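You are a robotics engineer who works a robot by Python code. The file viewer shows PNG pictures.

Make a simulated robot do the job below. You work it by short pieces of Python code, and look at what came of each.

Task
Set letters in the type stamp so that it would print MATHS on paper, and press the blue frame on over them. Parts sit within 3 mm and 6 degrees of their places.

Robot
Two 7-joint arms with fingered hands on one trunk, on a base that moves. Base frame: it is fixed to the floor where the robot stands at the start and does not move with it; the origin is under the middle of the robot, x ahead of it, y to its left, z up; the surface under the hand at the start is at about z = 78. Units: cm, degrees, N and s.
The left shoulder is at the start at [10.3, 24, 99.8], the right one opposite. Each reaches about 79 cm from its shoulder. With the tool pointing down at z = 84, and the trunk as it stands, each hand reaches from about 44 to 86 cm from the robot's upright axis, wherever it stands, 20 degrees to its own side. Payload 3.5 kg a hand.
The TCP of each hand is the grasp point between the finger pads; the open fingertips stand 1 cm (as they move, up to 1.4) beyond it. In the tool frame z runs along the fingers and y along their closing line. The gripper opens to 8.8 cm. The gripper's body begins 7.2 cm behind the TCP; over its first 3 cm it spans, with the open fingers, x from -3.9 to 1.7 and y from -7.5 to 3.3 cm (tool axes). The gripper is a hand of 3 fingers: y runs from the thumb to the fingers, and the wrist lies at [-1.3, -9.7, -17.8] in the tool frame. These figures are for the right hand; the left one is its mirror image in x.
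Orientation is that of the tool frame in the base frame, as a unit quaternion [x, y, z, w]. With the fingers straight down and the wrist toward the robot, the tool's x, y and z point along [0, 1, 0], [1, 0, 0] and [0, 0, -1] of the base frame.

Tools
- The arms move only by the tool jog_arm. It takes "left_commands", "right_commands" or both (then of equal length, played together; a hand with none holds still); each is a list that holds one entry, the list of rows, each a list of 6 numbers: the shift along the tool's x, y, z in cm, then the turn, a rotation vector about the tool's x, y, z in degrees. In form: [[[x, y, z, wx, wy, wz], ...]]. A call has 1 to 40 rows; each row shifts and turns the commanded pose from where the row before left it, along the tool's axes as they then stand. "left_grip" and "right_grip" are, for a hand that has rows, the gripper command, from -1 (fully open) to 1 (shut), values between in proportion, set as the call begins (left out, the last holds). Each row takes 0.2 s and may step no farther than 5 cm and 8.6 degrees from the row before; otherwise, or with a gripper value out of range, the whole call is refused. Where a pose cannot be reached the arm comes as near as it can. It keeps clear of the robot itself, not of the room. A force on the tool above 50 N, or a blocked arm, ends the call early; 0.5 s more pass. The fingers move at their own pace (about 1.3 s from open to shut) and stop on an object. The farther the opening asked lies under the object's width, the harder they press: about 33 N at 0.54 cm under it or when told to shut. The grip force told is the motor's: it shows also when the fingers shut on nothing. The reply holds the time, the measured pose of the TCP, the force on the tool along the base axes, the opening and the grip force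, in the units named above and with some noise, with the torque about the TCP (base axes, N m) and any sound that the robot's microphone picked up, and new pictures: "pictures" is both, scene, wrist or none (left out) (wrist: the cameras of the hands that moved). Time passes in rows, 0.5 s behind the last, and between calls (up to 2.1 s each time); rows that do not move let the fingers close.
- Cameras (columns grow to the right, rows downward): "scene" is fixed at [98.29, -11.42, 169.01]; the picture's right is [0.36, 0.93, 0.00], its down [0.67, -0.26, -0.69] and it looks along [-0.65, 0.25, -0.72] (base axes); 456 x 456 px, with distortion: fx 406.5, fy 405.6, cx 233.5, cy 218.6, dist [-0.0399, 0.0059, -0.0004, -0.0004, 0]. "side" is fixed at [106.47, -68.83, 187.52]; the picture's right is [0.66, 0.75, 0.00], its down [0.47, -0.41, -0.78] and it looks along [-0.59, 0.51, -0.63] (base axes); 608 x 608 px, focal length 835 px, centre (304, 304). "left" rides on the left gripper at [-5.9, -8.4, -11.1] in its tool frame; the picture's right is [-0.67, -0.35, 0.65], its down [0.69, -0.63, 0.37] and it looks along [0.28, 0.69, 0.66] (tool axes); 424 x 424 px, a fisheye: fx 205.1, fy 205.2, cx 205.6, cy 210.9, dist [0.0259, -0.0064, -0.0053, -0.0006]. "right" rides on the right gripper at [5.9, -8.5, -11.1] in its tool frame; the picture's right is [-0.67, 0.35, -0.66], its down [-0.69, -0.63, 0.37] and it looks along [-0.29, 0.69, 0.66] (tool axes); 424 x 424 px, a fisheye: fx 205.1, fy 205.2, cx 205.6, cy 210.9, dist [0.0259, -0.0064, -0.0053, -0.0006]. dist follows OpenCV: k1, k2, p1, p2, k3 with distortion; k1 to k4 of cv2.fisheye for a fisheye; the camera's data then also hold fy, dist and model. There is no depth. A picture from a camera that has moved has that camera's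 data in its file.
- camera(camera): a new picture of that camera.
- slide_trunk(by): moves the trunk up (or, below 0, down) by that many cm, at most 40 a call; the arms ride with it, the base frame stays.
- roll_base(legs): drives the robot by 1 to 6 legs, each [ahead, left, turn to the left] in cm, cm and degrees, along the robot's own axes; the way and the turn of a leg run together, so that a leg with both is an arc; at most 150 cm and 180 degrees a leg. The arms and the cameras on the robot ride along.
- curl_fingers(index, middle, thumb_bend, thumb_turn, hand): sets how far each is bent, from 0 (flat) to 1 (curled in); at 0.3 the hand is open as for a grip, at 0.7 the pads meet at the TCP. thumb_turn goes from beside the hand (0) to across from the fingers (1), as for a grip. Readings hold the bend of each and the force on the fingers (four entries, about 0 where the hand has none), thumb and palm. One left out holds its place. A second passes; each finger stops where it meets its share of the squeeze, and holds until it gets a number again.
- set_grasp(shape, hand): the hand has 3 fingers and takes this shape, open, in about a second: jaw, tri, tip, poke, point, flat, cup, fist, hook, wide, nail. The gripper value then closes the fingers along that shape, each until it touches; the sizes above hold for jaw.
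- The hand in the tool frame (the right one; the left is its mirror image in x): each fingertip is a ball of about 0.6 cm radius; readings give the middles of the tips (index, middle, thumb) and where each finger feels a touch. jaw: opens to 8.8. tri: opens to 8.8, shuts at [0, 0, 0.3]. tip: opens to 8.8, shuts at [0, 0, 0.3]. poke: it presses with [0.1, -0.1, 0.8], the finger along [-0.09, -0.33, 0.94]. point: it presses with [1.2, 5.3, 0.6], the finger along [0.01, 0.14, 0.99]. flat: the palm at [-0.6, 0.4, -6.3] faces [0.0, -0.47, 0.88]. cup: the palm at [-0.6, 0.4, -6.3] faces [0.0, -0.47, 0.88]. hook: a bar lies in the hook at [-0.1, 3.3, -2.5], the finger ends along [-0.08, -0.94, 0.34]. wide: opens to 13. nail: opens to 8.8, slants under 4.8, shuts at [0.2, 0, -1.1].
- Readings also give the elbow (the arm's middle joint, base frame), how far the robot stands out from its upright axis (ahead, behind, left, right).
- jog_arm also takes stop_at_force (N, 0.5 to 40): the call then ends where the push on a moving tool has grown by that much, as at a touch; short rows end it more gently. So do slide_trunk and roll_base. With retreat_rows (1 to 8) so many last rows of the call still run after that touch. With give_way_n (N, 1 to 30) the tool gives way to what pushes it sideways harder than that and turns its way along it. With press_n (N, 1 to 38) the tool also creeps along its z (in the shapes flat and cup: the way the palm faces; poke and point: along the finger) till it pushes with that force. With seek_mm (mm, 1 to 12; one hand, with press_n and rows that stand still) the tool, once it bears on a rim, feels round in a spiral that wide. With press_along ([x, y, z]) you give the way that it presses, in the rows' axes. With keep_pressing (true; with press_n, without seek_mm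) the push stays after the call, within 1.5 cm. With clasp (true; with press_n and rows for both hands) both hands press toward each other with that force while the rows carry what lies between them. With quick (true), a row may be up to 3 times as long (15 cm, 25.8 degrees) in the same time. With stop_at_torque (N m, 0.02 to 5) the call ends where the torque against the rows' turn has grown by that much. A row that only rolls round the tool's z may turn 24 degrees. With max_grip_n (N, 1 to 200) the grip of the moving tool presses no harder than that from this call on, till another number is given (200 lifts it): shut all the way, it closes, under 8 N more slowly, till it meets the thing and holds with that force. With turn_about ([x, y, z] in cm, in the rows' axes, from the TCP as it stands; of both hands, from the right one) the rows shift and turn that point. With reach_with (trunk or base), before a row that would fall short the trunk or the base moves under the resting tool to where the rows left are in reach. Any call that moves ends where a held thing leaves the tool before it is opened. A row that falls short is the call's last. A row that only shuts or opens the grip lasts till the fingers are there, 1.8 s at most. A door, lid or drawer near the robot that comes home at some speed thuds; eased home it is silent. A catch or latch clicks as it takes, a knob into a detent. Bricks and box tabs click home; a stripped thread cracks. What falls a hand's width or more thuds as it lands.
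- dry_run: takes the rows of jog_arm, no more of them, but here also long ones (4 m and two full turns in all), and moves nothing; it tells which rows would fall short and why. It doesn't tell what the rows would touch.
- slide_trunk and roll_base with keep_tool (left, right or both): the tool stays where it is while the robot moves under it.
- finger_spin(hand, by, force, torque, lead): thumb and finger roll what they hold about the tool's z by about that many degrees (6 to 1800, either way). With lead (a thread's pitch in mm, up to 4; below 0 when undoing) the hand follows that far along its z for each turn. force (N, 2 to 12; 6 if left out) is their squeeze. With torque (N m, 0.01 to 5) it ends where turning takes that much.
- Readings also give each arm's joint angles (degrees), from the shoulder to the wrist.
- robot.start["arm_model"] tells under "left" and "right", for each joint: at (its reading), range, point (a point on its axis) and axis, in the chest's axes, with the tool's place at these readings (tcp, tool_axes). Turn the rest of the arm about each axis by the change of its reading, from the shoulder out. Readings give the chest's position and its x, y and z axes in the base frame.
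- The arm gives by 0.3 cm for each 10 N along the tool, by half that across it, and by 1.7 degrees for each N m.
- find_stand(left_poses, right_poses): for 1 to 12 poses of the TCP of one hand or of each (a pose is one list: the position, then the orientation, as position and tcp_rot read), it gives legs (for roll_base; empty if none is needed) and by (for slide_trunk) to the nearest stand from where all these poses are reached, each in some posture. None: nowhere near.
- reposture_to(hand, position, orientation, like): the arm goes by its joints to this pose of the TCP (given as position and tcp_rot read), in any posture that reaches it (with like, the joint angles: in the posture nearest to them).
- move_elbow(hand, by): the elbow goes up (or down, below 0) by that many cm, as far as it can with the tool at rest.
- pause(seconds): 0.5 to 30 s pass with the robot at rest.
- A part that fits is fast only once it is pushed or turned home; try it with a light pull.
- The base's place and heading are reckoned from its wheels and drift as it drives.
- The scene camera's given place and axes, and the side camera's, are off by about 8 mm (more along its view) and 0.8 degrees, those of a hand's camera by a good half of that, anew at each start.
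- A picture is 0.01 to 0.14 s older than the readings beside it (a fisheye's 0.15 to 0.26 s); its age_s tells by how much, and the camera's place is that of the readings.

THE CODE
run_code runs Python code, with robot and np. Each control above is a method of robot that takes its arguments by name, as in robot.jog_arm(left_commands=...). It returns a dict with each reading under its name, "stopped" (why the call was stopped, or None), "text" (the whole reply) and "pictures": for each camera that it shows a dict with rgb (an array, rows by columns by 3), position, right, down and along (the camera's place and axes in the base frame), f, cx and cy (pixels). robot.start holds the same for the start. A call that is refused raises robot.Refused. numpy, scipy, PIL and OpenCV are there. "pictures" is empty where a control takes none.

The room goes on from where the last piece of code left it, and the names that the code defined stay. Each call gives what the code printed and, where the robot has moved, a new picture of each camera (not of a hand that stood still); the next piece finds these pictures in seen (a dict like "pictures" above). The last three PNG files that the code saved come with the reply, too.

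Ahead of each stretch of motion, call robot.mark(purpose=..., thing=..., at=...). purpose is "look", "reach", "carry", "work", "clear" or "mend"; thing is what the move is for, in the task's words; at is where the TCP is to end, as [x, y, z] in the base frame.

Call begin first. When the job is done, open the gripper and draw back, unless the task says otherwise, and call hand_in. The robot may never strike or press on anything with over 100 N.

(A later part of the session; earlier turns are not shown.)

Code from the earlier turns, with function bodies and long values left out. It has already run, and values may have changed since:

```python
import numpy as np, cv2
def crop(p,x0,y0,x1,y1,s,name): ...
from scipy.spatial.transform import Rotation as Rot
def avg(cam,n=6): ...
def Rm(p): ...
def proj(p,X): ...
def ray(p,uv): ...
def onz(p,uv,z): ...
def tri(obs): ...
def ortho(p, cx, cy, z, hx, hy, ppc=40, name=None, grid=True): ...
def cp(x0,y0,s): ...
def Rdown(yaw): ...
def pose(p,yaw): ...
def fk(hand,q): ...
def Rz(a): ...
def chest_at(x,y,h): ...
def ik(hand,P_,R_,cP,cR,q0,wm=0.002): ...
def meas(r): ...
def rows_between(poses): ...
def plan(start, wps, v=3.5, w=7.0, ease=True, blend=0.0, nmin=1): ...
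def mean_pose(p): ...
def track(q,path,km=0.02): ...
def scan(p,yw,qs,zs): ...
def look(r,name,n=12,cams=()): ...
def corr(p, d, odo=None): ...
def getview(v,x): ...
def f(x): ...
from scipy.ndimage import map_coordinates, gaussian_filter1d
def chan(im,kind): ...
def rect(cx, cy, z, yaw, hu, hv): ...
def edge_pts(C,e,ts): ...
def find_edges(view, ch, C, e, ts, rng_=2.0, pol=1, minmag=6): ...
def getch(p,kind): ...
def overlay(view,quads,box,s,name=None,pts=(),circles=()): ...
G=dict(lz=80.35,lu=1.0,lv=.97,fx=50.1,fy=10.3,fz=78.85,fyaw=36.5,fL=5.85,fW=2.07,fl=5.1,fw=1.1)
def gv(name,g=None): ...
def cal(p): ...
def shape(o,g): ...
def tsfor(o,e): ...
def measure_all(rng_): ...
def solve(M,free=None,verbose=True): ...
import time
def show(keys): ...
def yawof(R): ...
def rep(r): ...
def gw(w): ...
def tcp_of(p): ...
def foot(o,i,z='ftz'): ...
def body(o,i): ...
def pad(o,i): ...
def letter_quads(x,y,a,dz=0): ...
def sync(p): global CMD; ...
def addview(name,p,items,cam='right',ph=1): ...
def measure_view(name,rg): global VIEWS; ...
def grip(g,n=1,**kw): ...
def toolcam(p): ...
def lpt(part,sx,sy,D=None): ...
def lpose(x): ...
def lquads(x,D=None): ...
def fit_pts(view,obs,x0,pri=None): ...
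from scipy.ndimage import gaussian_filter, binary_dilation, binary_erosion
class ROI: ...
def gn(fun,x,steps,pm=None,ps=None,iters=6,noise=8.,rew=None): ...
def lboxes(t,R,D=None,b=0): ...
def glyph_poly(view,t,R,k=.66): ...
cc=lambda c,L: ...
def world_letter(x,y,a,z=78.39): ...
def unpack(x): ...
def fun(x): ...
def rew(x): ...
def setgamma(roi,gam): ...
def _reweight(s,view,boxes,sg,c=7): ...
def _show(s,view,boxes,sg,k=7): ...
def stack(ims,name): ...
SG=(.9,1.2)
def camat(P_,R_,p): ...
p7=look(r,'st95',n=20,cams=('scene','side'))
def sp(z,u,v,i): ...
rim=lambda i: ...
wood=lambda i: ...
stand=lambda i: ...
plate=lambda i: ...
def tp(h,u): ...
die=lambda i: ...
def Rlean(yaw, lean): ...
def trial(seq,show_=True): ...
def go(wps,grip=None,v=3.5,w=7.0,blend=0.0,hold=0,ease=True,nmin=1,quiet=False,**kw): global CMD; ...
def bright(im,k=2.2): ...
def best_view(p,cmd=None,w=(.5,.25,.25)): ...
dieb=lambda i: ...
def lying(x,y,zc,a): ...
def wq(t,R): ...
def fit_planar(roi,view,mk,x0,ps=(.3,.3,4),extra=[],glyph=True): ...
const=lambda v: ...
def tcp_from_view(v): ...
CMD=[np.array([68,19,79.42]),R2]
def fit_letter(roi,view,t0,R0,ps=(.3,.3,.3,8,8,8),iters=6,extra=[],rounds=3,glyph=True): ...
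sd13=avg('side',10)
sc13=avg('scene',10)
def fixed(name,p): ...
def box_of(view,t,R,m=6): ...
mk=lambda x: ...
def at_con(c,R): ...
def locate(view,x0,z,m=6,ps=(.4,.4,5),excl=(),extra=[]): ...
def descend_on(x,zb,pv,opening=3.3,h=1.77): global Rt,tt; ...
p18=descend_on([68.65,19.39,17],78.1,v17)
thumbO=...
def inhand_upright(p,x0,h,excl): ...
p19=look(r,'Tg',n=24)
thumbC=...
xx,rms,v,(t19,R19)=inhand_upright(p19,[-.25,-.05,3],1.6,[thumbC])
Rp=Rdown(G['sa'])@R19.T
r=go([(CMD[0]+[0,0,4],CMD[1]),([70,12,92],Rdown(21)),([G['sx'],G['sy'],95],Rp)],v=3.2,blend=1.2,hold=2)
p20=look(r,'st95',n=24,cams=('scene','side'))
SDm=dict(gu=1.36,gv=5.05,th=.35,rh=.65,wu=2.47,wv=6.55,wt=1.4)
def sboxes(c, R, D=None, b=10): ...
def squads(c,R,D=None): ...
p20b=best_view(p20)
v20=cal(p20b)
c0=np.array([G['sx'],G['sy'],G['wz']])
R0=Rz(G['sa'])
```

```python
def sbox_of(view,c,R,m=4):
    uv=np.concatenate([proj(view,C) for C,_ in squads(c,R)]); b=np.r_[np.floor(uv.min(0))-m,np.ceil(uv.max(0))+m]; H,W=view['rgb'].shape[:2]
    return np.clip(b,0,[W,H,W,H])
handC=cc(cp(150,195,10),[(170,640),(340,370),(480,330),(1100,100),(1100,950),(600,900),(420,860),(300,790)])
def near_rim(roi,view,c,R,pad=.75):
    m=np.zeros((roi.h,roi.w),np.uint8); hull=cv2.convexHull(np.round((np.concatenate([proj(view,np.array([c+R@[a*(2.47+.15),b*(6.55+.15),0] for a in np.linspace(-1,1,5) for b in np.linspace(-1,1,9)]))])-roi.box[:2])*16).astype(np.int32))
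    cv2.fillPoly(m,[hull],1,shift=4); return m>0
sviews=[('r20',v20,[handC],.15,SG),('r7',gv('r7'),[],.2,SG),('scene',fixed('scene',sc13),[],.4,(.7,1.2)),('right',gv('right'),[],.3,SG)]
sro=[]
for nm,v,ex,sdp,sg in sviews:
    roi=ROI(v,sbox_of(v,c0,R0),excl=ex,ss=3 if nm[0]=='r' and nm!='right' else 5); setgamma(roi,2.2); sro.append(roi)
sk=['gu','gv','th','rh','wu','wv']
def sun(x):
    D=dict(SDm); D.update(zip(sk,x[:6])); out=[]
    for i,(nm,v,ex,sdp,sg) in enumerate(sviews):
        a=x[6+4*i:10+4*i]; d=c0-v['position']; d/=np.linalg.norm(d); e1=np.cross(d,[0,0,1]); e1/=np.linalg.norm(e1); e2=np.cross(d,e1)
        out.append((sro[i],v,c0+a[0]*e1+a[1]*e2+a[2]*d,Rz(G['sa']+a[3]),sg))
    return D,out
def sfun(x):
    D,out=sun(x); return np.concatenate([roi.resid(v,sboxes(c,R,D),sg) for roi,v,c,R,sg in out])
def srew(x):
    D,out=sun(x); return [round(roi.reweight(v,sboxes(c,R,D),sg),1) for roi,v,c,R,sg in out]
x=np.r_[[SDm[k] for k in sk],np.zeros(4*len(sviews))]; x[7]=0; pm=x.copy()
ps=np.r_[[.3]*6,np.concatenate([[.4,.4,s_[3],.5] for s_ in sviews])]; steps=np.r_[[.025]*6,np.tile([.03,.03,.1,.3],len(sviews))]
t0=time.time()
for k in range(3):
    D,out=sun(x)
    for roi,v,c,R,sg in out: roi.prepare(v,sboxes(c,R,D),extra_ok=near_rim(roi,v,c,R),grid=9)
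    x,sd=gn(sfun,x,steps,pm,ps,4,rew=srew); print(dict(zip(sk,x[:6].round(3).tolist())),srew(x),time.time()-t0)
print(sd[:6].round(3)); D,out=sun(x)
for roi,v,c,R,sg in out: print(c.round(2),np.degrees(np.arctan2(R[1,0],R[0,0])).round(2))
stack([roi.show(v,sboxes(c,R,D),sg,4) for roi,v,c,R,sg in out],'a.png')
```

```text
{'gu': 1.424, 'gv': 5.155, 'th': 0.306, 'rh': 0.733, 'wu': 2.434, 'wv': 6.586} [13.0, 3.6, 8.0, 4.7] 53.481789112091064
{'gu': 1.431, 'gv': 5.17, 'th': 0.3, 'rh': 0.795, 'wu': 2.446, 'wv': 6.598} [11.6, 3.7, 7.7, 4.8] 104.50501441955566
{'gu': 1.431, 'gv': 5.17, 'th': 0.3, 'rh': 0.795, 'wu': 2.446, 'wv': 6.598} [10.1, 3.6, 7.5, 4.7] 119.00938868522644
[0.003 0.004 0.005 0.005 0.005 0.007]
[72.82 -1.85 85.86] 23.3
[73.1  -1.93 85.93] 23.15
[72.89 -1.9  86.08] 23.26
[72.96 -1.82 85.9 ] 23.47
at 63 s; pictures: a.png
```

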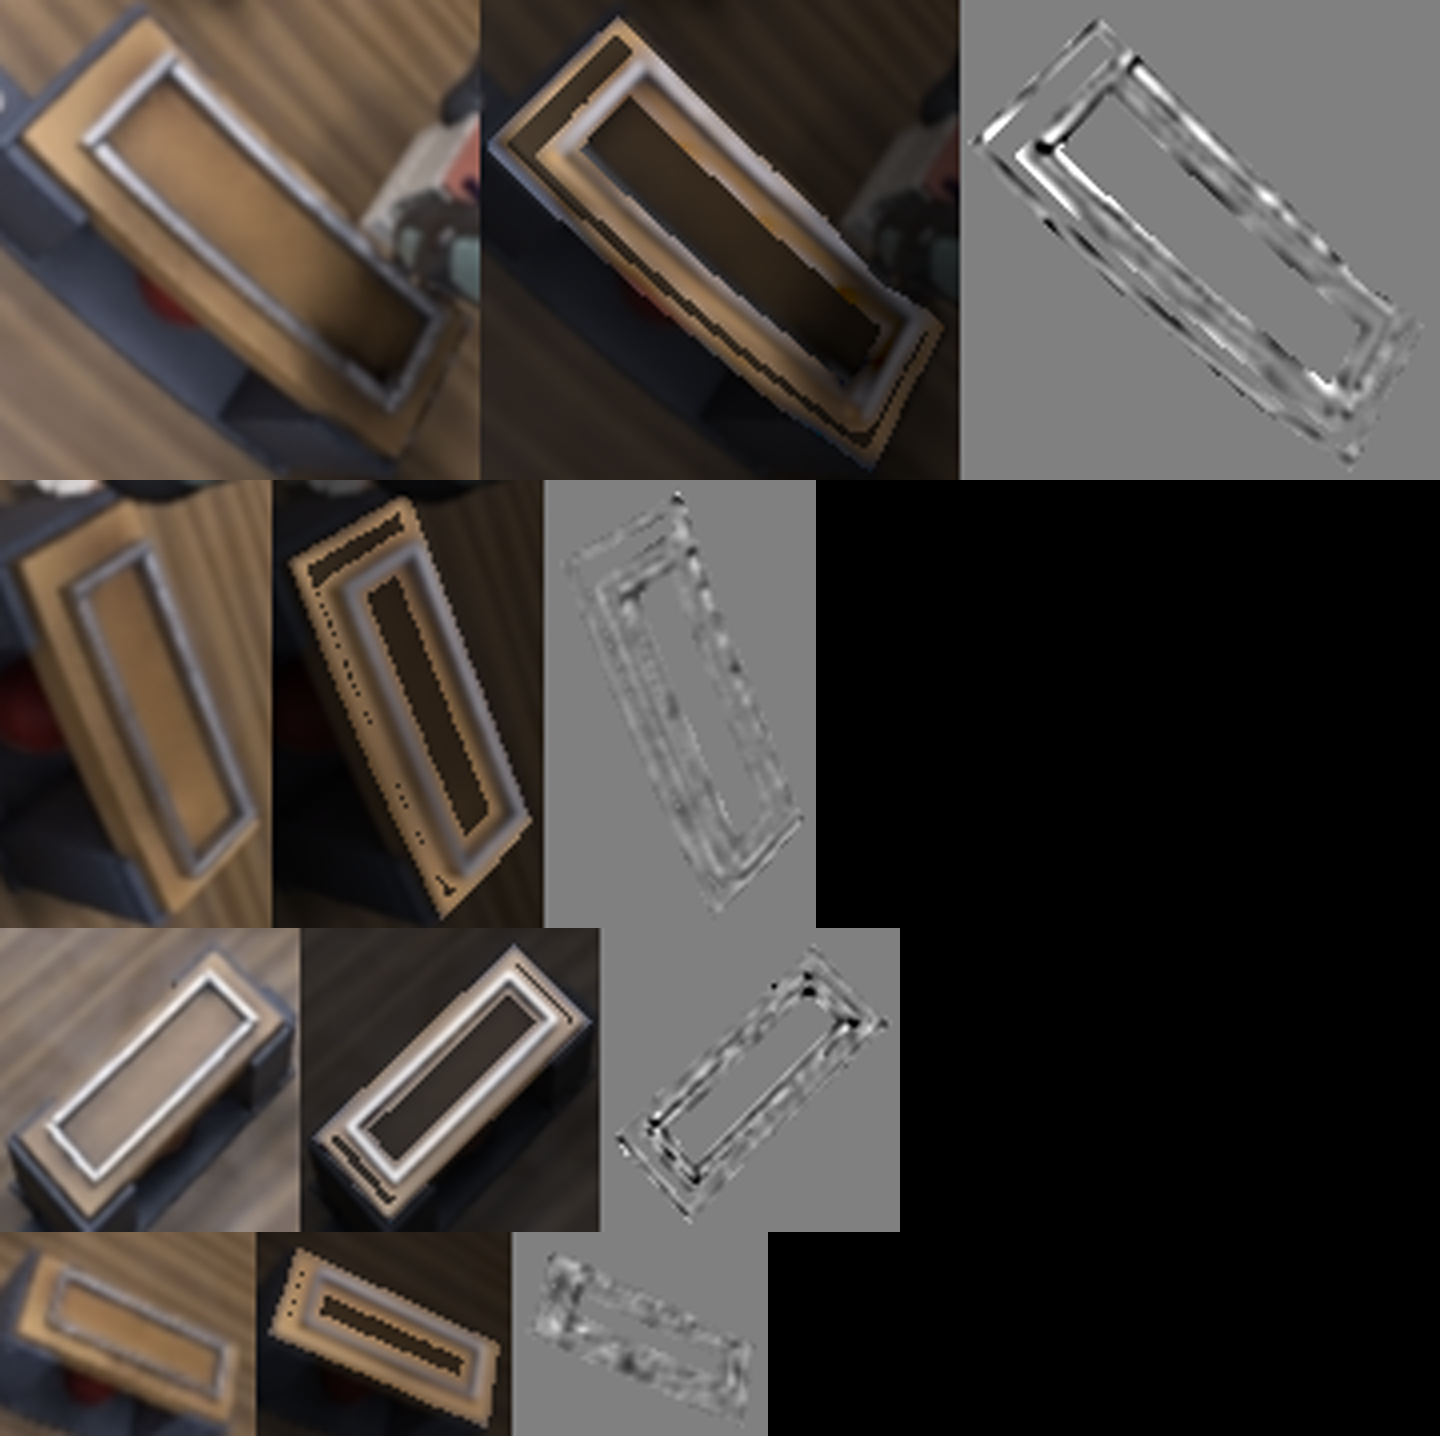

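```python
def _prepare(s,view,boxes,band=2,grid=7,inner=None,extra_ok=None,fg=None,lam=(.03,.15)):
    idm=s.ids(view,boxes); s.keys=[k for k in np.unique(idm) if (idm==k).sum()>=3*s.ss**2 or k==0]
    cov=s.cover(idm,s.keys); s.lamv=lam
    e=np.zeros((s.h,s.w),bool)
    for c in cov: e|=(c>.02)&(c<.98)
    m=binary_dilation(e,iterations=band)&s.ok
    if inner is not None:
        mm=np.ones((s.h,s.w),np.uint8)
        for poly in inner: cv2.fillPoly(mm,[np.round((np.array(poly)-s.box[:2])*16).astype(np.int32)],0,shift=4)
        m&=mm>0
    if extra_ok is not None: m&=extra_ok
    s.m=m; yy,xx=np.nonzero(m); s.basis=[]
    for k,c in zip(s.keys,cov):
        cb=gaussian_filter(c,1)[m]; g=grid if k==0 else (fg or grid*2)
        B=[]
        for gy in np.arange(0,s.h+g,g):
            for gx in np.arange(0,s.w+g,g):
                b=np.maximum(0,1-abs(xx-gx)/g)*np.maximum(0,1-abs(yy-gy)/g)
                if (b*cb).sum()>0.3: B.append(b)
        s.basis.append(np.array(B).T if B else np.zeros((len(xx),0)))
    s.wt=np.ones(len(xx))
ROI.prepare=_prepare
def _resid(s,view,boxes,sg=(.8,1.5),full=False,wc=.7):
    cov=s.cover(s.ids(view,boxes),s.keys); out=[]; fits=[]
    for sig_,T,w in[(sg[0],s.Y[s.m][:,None],1),(sg[1],s.C[s.m],wc)]:
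        cb=[cv2.GaussianBlur(c,(0,0),sig_)[s.m] for c in cov]
        A=np.concatenate([np.array(cb).T]+[c[:,None]*B for c,B in zip(cb,s.basis)],1); nk=len(cb)
        lam=np.r_[np.full(nk,1e-4),np.concatenate([np.full(B.shape[1],s.lamv[0] if k==0 else s.lamv[1]) for k,B in zip(s.keys,s.basis)])]
        Aw=A*s.wt[:,None]; co=np.linalg.solve(Aw.T@A+np.diag(lam),Aw.T@T); ft=A@co; fits.append(ft)
        out.append((w*(ft-T)*np.sqrt(s.wt)[:,None]).ravel()); out.append((w*np.sqrt(lam)[:,None]*co)[nk:].ravel())
    if full: return fits
    return np.concatenate(out)
ROI.resid=_resid
# refit sizes with freer shading
ps[8]=.1
for k in range(2):
    D,out=sun(x)
    for roi,v,c,R,sg in out: roi.prepare(v,sboxes(c,R,D),extra_ok=near_rim(roi,v,c,R),grid=9,fg=14,lam=(.01,.01))
    x,sd=gn(sfun,x,steps,pm,ps,4,rew=srew); print(dict(zip(sk,x[:6].round(3).tolist())),srew(x))
D,out=sun(x)
for roi,v,c,R,sg in out: print(c.round(2),np.degrees(np.arctan2(R[1,0],R[0,0])).round(2))
stack([roi.show(v,sboxes(c,R,D),sg,4) for roi,v,c,R,sg in out[:2]],'a.png')
crop(p20['others']['side'],475,495,555,585,11,'b.png')
crop(p20['others']['scene'],190,355,280,450,10,'c.png');
```

```text
{'gu': 1.426, 'gv': 5.157, 'th': 0.318, 'rh': 0.807, 'wu': 2.442, 'wv': 6.546} [7.0, 3.2, 6.9, 3.4]
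{'gu': 1.426, 'gv': 5.157, 'th': 0.318, 'rh': 0.807, 'wu': 2.442, 'wv': 6.546} [6.7, 3.1, 6.7, 3.3]
[72.81 -1.85 85.88] 23.22
[73.1  -1.91 85.92] 23.15
[72.89 -1.91 86.08] 23.21
[72.99 -1.83 85.88] 23.15
at 63 s; pictures: a.png, b.png, c.png
```

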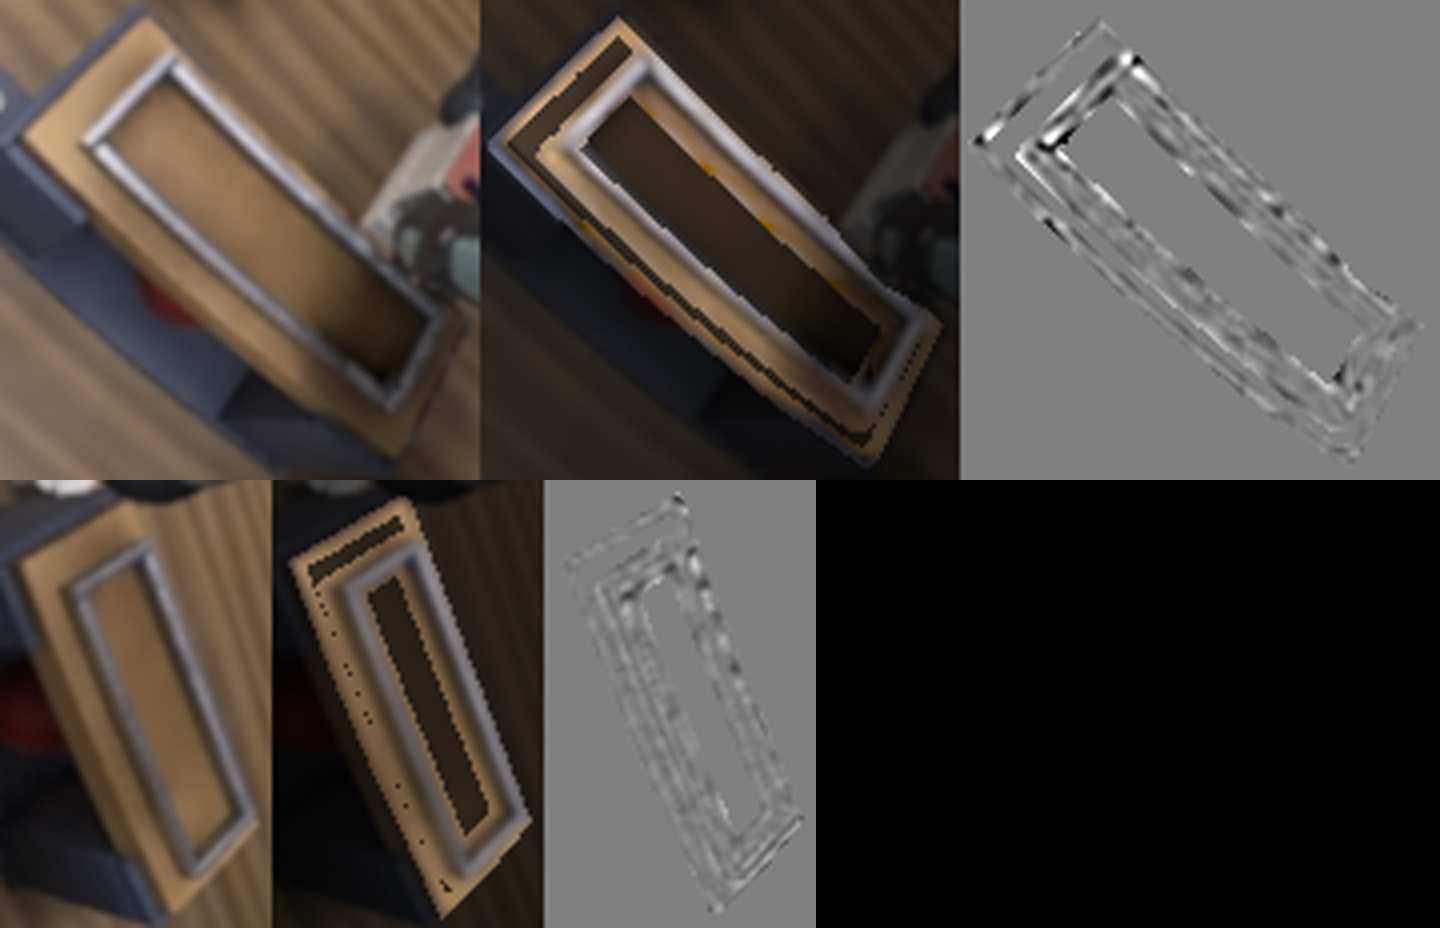

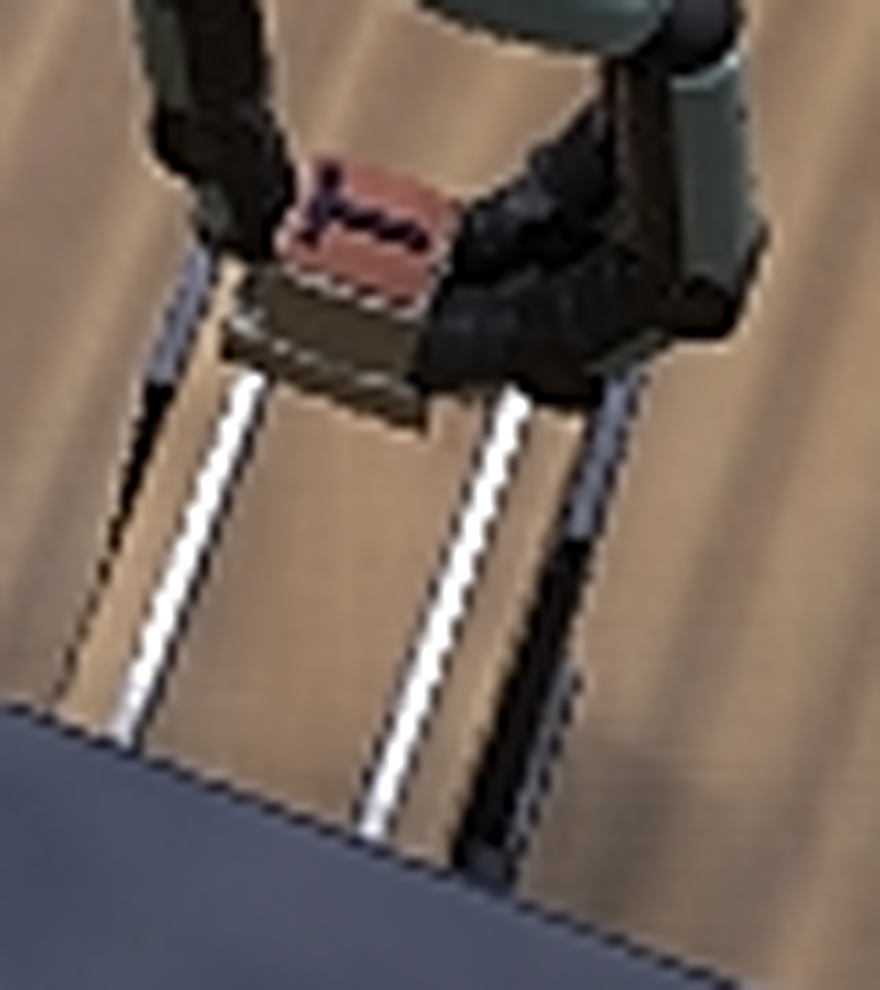

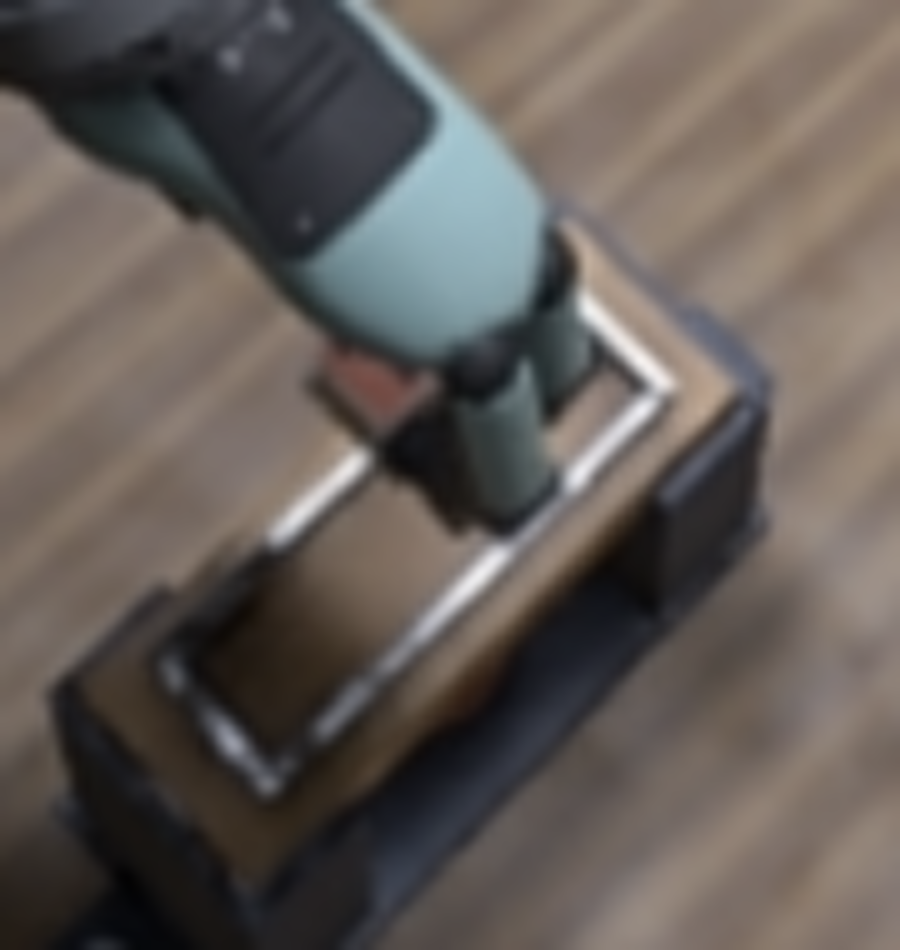

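```python
SDm.update(gu=1.42,gv=5.15,th=.315,rh=.8,wu=2.44,wv=6.55)
SC=np.array([72.82,-1.855,85.9]); SA=23.2; SR=Rz(SA)
xx,rms,v,(tH,RH)=inhand_upright(p20,[-.26,-.03,3],1.6,[thumbC]); print(xx.round(2),rms)
def tcp_for(u,v_,h,tH,RH,da=0):
    R_=Rdown(SA+da)@RH.T; return SC+SR@[u,v_,h]-R_@tH,R_
OFF=CMD[0]-p20b['tcp'][0]; print(OFF)
P_,R_=tcp_for(0,.6,1.4,tH,RH)
r=go([(P_+OFF,R_)],v=1.5,hold=2)
def look2(r,name,n=20):
    p=look(r,name,n=n,cams=('side',)); p['cmd']=[CMD[0].copy(),CMD[1].copy()]; return p
p21=look2(r,'Thover')
b=best_view(p21); v21=cal(b)
overlay(v21,squads(SC,SR)+wq(b['tcp'][0]+b['tcp'][1]@tH,b['tcp'][1]@RH),(100,170,250,320),7,'a.png')
overlay(fixed('side',p21['others']['side']),squads(SC,SR)+wq(b['tcp'][0]+b['tcp'][1]@tH,b['tcp'][1]@RH),(475,505,555,585),12,'b.png');
```

```text
[-0.32 -0.02  3.76] 6.374383257305198
[0.01399148 0.07872421 0.03203809]
t 64.6 stopped None pos [72.07 -1.03 88.94] cmd [72.47 -0.93 88.93] yaw 26.6 z [-0.001  0.003 -1.   ] F [0.1, 0.5, -0.6] w 1.61 gf 7.5
   tips [[0.46, 1.35, 0.33], [-0.93, 1.24, 0.34], [0.1, -1.5, 0.23]] ff [4.0, 2.6, 0.1, 0.0, 6.7, 0.0] q [121.4, 89.5, -104.2, 107.6, 94.5, -56.8, 62.6] el [47.83, -29.98, 112.11]
   >> right_mean force: [-0.33, 0.02, -0.01]
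   >> right_touch: [[0.6, 0.89, 0.29], [-0.93, 0.76, 0.37], [0.0, -1.07, 0.2]]
   >> right joints allow a turn about the tool's z of: [110.0, -100.0]
at 65 s; pictures: scene, right, side, a.png, b.png
```

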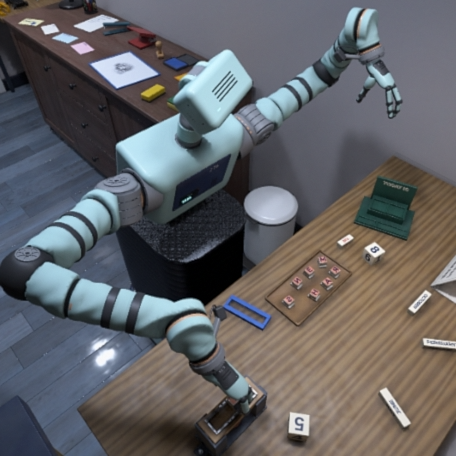

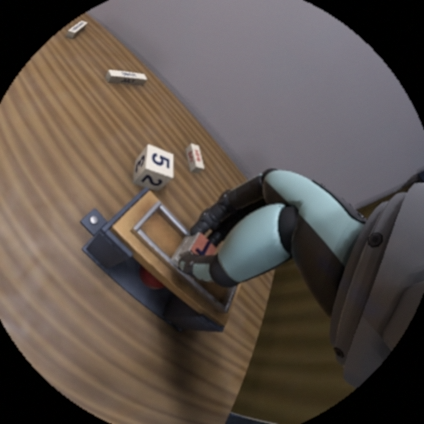

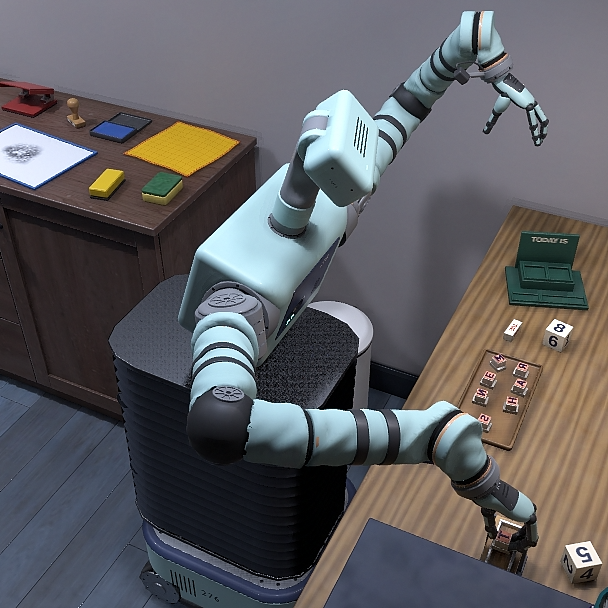

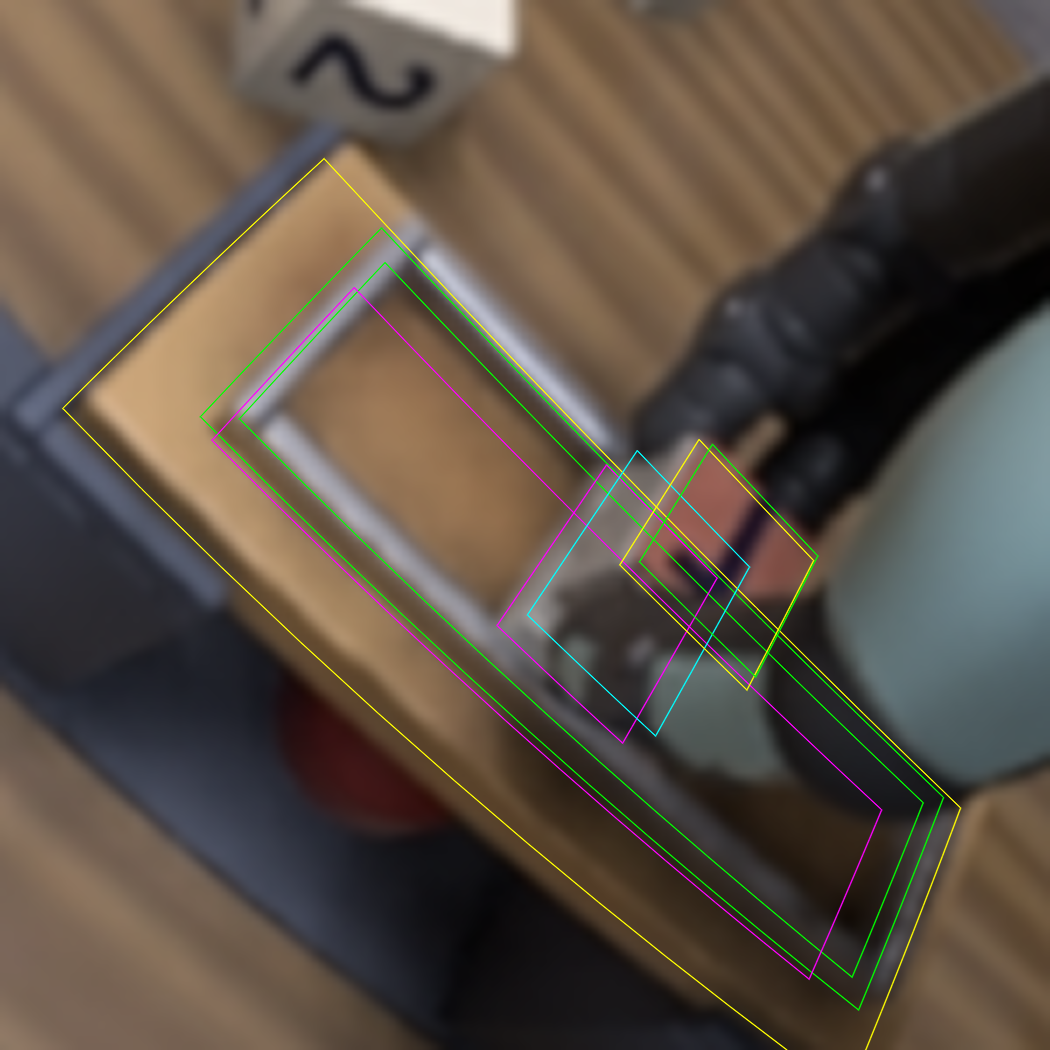

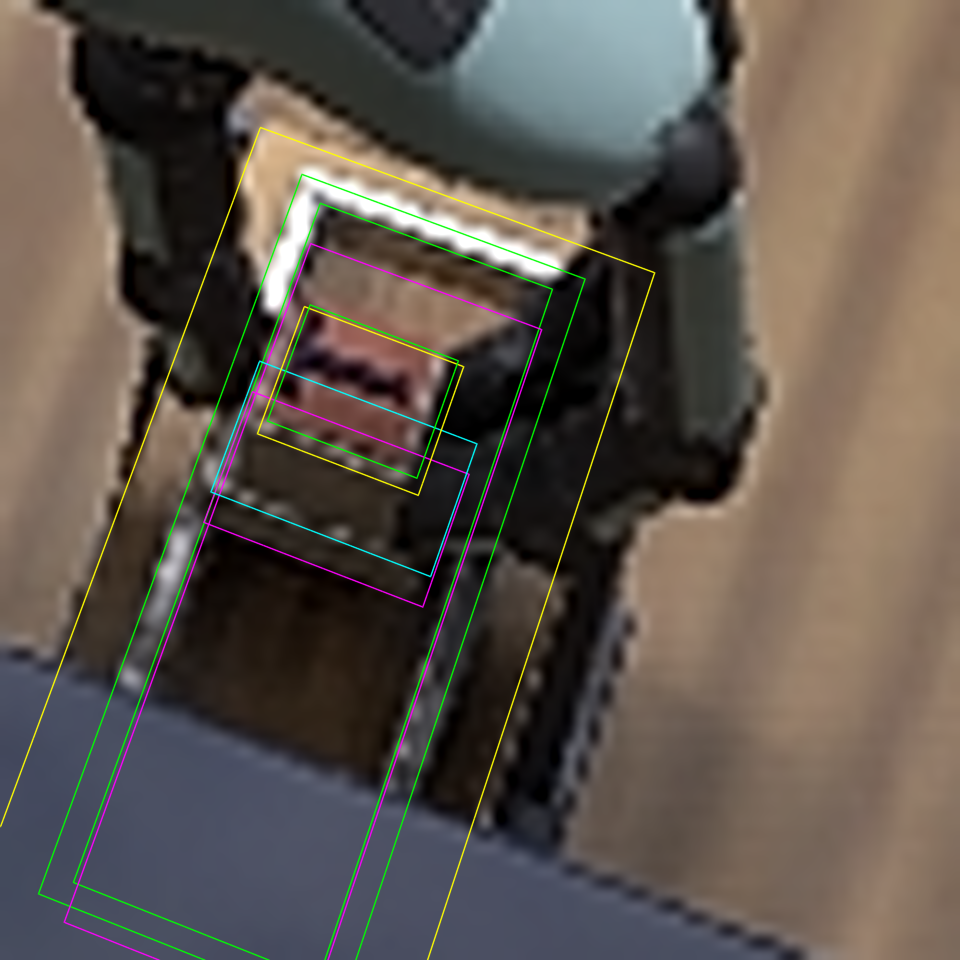

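```python
handC2=cc(cp(100,170,7),[(480,640),(590,450),(620,400),(1100,0),(1200,900),(950,830),(800,830),(660,800),(560,740)])
def fit_stamp(view,c_,a_,excl,ps=(.3,.3,.15,.4),placed=[],rounds=3,sg=None,ss=3,tilt=False,box=None):
    sg=sg or SG
    def tr(x):
        R=Rz(a_+x[3])
        if tilt: R=R@Rot.from_rotvec(np.radians([x[4],x[5],0])).as_matrix()
        return c_+Rz(a_)@x[:3],R
    def bx(x):
        c,R=tr(x); out=sboxes(c,R)
        for i,(u,v_,da) in enumerate(placed): out+=lboxes(c+R@[u,v_,0],R@Rdown(da),b=20+3*i)
        return out
    def gl(x):
        c,R=tr(x); return [glyph_poly(view,c+R@[u,v_,0],R@Rdown(da),.7) for u,v_,da in placed]
    n=6 if tilt else 4; x=np.zeros(n)
    roi=ROI(view,box if box is not None else sbox_of(view,c_,Rz(a_),8),excl=excl,ss=ss); setgamma(roi,2.2)
    for k in range(rounds):
        roi.prepare(view,bx(x),extra_ok=near_rim(roi,view,*tr(x)) if k and not placed else None,inner=gl(x),grid=9,fg=14,lam=(.01,.01 if k else .1),band=2 if k else 4)
        s_=sg if k else (1.8,2.)
        x,sd=gn(lambda x:roi.resid(view,bx(x),s_),x,[.03,.03,.05,.3,.3,.3][:n],np.zeros(n),(list(ps)+[.25,.25])[:n],5,rew=(lambda x:roi.reweight(view,bx(x),s_)) if k else None)
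    return tr(x),x,sd,roi.reweight(view,bx(x),sg),roi.show(view,bx(x),sg,3)
t0=time.time()
(c21,R21),x_,sd,rms,im1=fit_stamp(v21,SC+SR@[.3,0,0],SA,[handC2],ps=(.3,.3,.4,.4),tilt=True); print(c21.round(2),x_.round(2),sd.round(3),rms,time.time()-t0)
(c20,R20),x_,sd,rms,im2=fit_stamp(v20,SC,SA,[handC],ps=(.3,.3,.4,.4),tilt=True); print(c20.round(2),x_.round(2),sd.round(3),rms)
stack([im1,im2],'a.png')
for p in [p20,p21]: print('cmd',p['cmd'][0].round(2),'read',meas(p['reading'])[0],'cam',tcp_of(p)[0].round(2),'best',best_view(p)['tcp'][0].round(2),tcp_of(p)[1][:,2].round(4))
```

```text
[73.1  -1.86 86.07] [-0.04 -0.11  0.17  0.32  0.37  0.  ] [0.01  0.005 0.013 0.076 0.093 0.112] 4.145735939931203 20.730738639831543
[73.6  -1.48 84.31] [ 0.86  0.03 -1.59 -0.18 -0.2   1.36] [0.009 0.005 0.019 0.075 0.111 0.12 ] 5.639946001622987
cmd [72.89 -1.87 95.  ] read [72.77 -2.05 94.93] cam [72.95 -2.01 94.94] best [72.88 -1.95 94.97] [ 0.0025  0.0092 -1.    ]
cmd [72.47 -0.93 88.93] read [72.07 -1.03 88.94] cam [72.39 -0.94 88.89] best [72.35 -0.96 88.92] [ 0.0024  0.0059 -1.    ]
at 65 s; pictures: a.png
```

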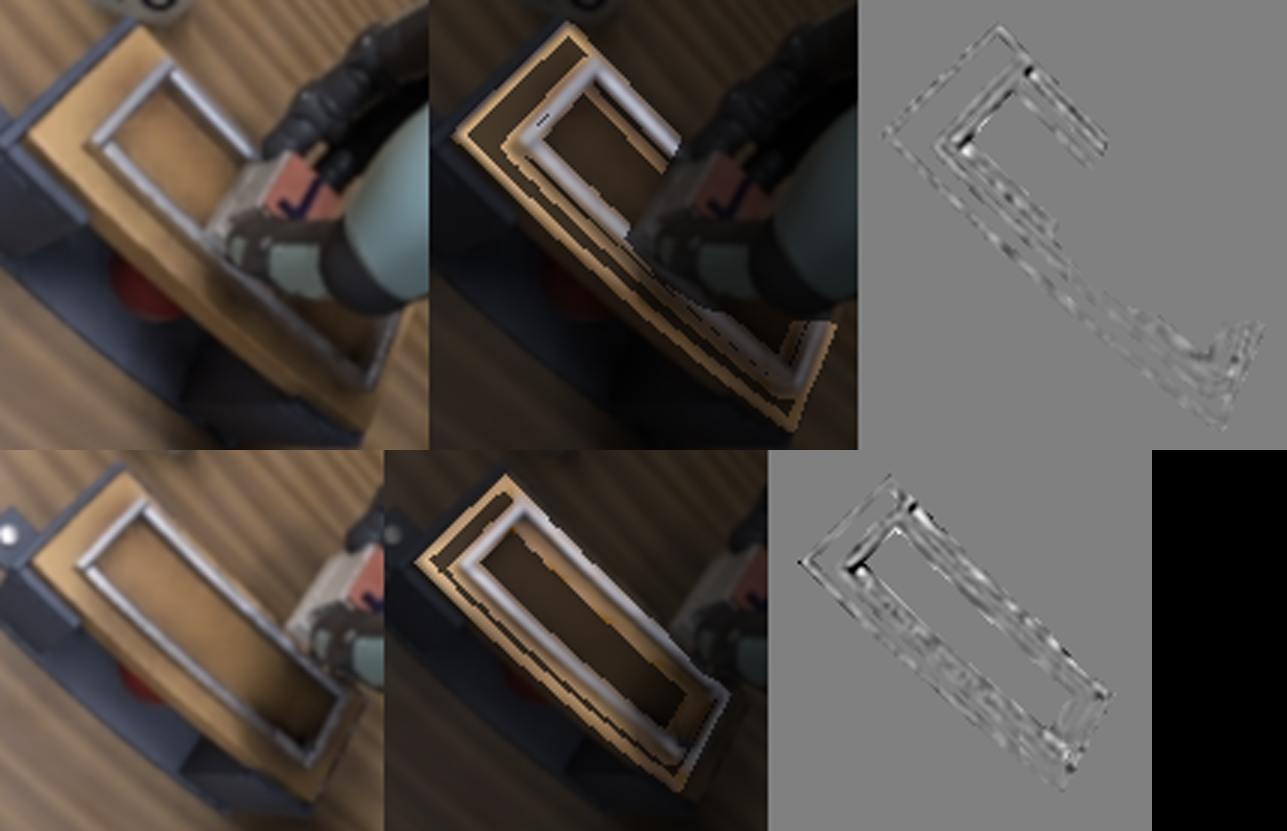

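```python
SC=np.array([73.0,-1.86,86.05]); SA=23.35; SR=Rz(SA)
cabinet=[(440,546),(608,613),(608,700),(440,700)]
vs=fixed('side',sd13)
(cs,Rs_),x_,sd,rms,im1=fit_stamp(vs,SC-SR@[.25,0,0],SA,[cabinet],ps=(.3,.3,.01,.3),sg=(.6,1.),ss=4,box=(474,505,545,585)); print(cs.round(2),x_.round(2),rms)
def anchor(view,c,R):
    # move the camera so that the stamp fitted at (c,R) lies at (SC,SR)
    q=dict(view); Z=SR@R.T; q['position']=SC+Z@(view['position']-c); q['right'],q['down'],q['along']=Rm(view)@Z.T; return q
VS=anchor(vs,cs,Rs_)
def sideview(p): q=dict(VS); q['rgb']=p['rgb']; return q
v21a=anchor(v21,c21,R21); P21,RT21=tcp_from_view(v21a)
def rel(t,R): 
    Rr=SR.T@R; return (SR.T@(t-SC)).round(3),round(yawof(Rr),2),np.degrees([Rr[0,2],Rr[1,2]]).round(2)
xx,rms,v,(tH,RH)=inhand_upright(p21,[-.3,-.03,3.4],1.6,[thumbC]); print(xx.round(2),rms)
print('rel by hand cam',rel(P21+RT21@tH,RT21@RH))
s21=sideview(avg('side',16))
tw,Rw=P21+RT21@tH,RT21@RH
overlay(s21,squads(SC,SR)+wq(tw,Rw),(485,515,535,570),18,'a.png')
overlay(sideview(sd13),squads(SC,SR),(475,505,555,585),12,'b.png')
overlay(v21a,squads(SC,SR)+wq(tw,Rw),(120,185,230,295),9,'c.png');
```

```text
[72.73 -1.89 86.05] [-0.01  0.08 -0.   -0.1 ] 30.821534846603118
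[-0.28 -0.03  2.21] 7.110332748207832
rel by hand cam (array([-0.341,  0.854,  1.246]), np.float64(0.93), array([ 0.12, -0.21]))
at 65 s; pictures: a.png, b.png, c.png
```

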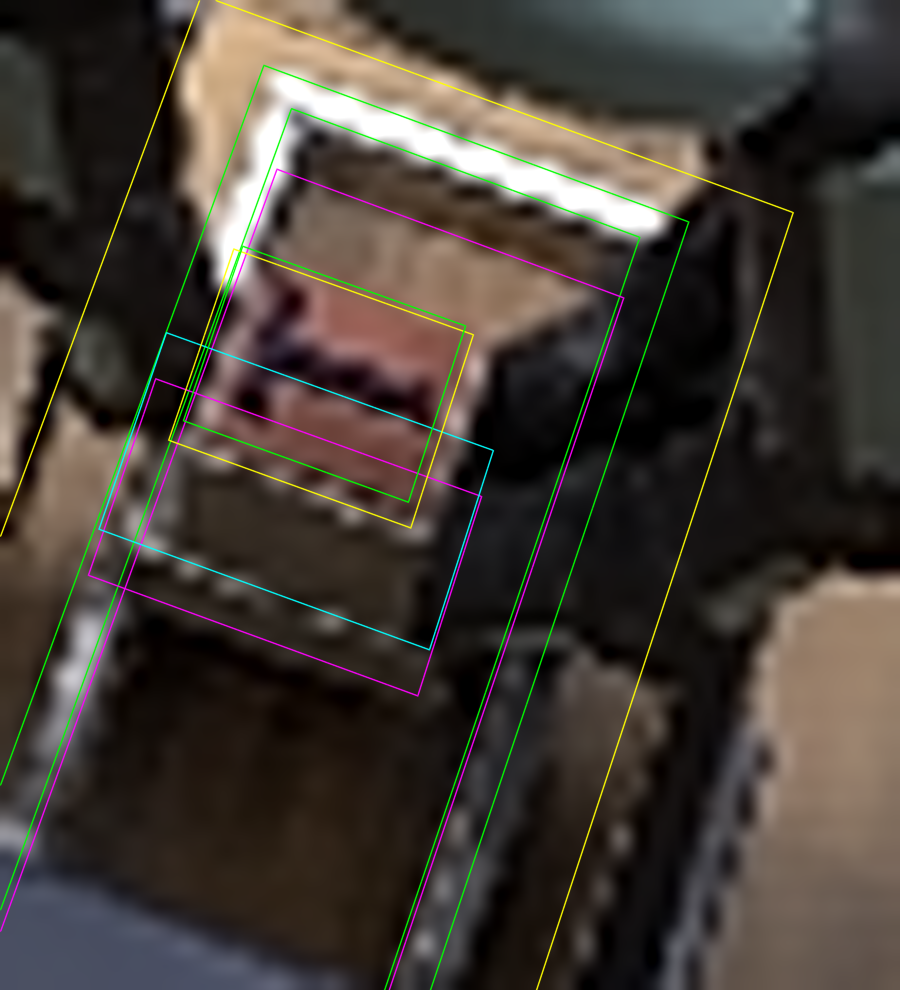

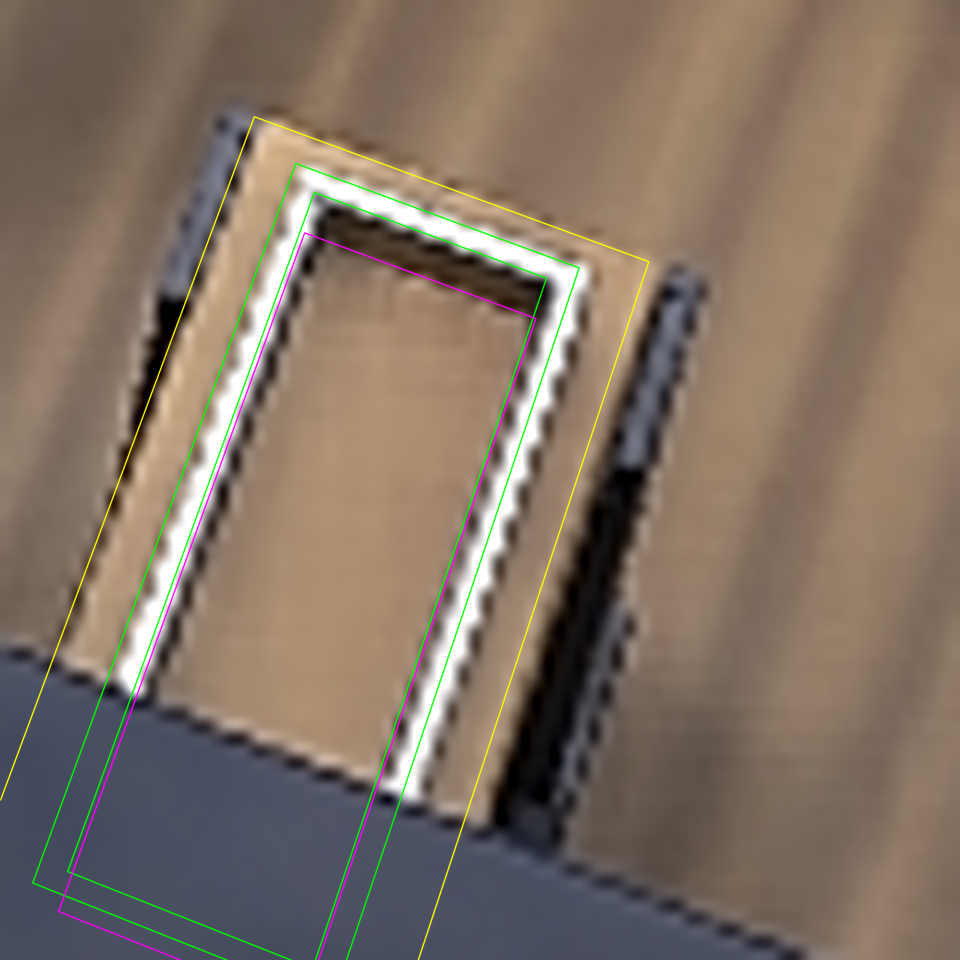

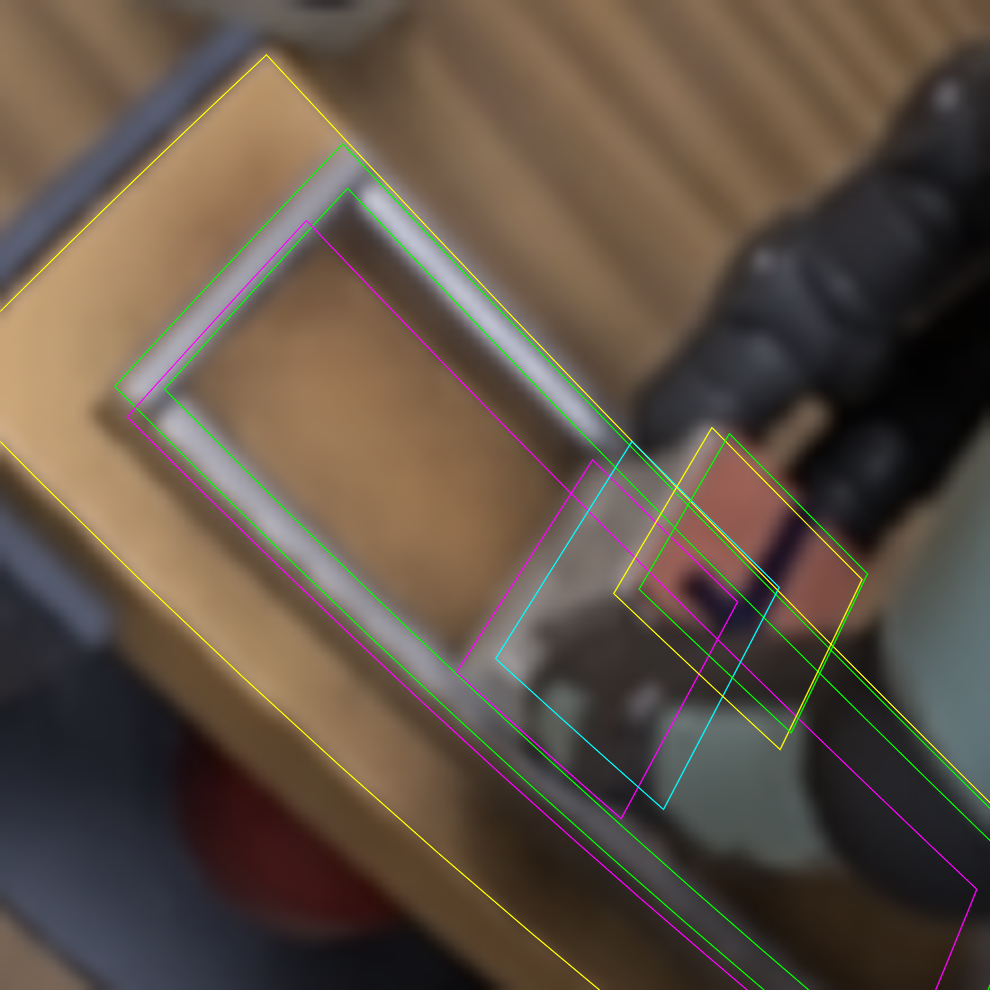

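```python
def uprofile(view,h,v0,v1,kind='gray',us=np.arange(-2.5,2.501,.02)):
    vs_=np.linspace(v0,v1,25); U,V=np.meshgrid(us,vs_); X=SC+np.stack([U.ravel(),V.ravel(),np.full(U.size,h)],1)@SR.T
    uv=proj(view,X); return us,map_coordinates(chan(view['rgb'],kind),[uv[:,1],uv[:,0]],order=1).reshape(U.shape).mean(0)
def peak(us,pr,c,w=.4):
    m=abs(us-c)<w; y=pr[m]-pr[m].min(); y=np.maximum(y-.5*y.max(),0); return (us[m]*y).sum()/y.sum()
us,pr=uprofile(sideview(sd13),.8,0,4.6); a,b_=peak(us,pr,-1.5),peak(us,pr,1.65); print(a,b_)
VS['position']=VS['position']-SR@[(a+b_)/2,0,0]
us,pr=uprofile(sideview(sd13),.8,0,4.6); print(peak(us,pr,-1.58),peak(us,pr,1.58))
def side_u(p,h,v_,u0=0):
    us,pr=uprofile(sideview(p),h+2.05,v_-.6,v_+.6,'pink'); m=abs(us-u0)<1.5; u=us[m]; y=pr[m]
    g=gaussian_filter1d(y,2,order=1); l=peak(u,g,u0-.88,.4); r_=peak(u,-g,u0+.88,.4); return round((l+r_)/2,3),round(r_-l,2)
print('side u',side_u(s21,1.25,.85,-.3))
R_=Rz(-.3)@CMD[1]; P1=CMD[0]+SR@[.34,-.25,-.1]
r=go([(P1,R_)],v=.5,quiet=True)
r=go([(P1-[0,0,1.35],R_)],v=.15,ease=False,stop_at_force=2.0,hold=2)
p22=look2(r,'Tin')
print(P1)
crop(p22,120,185,230,295,9,'a.png'); crop(p22['others']['side'],485,515,535,570,18,'b.png');
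```

```text
-1.4768889235185136 1.7448215286031448
-1.6107423151665894 1.610860409157501
side u (np.float64(-0.316), np.float64(1.81))
t 67.2 stopped stopped in row 7 (right hand): the force on the tool changed by as much as was asked; the commanded pose now lies on the row's line, as far along as the tool got pos [72.56 -1.16 88.  ] cmd [72.56 -1.16 88.  ] yaw 26.6 z [-0.002  0.004 -1.   ] F [-0.5, 0.1, 1.5] w 1.62 gf 7.2
   tips [[0.46, 1.35, 0.33], [-0.93, 1.24, 0.34], [0.1, -1.5, 0.23]] ff [4.0, 2.5, 0.1, 0.0, 8.3, 0.1] q [119.9, 89.1, -104.2, 106.7, 93.5, -55.3, 62.0] el [47.99, -30.0, 111.9]
   >> right_touch: [[0.58, 0.87, 0.28], [-0.94, 0.82, 0.26], [0.11, -1.2, 0.38]]
   >> right joints allow a turn about the tool's z of: [110.0, -100.0]
   >> stopped in row 7 (right hand): the force on the tool changed by as much as was asked; the commanded pose now lies on the row's line, as far along as the tool got
[72.88192498 -1.02287072 88.83203809]
at 67 s; pictures: scene, right, side, a.png, b.png
```

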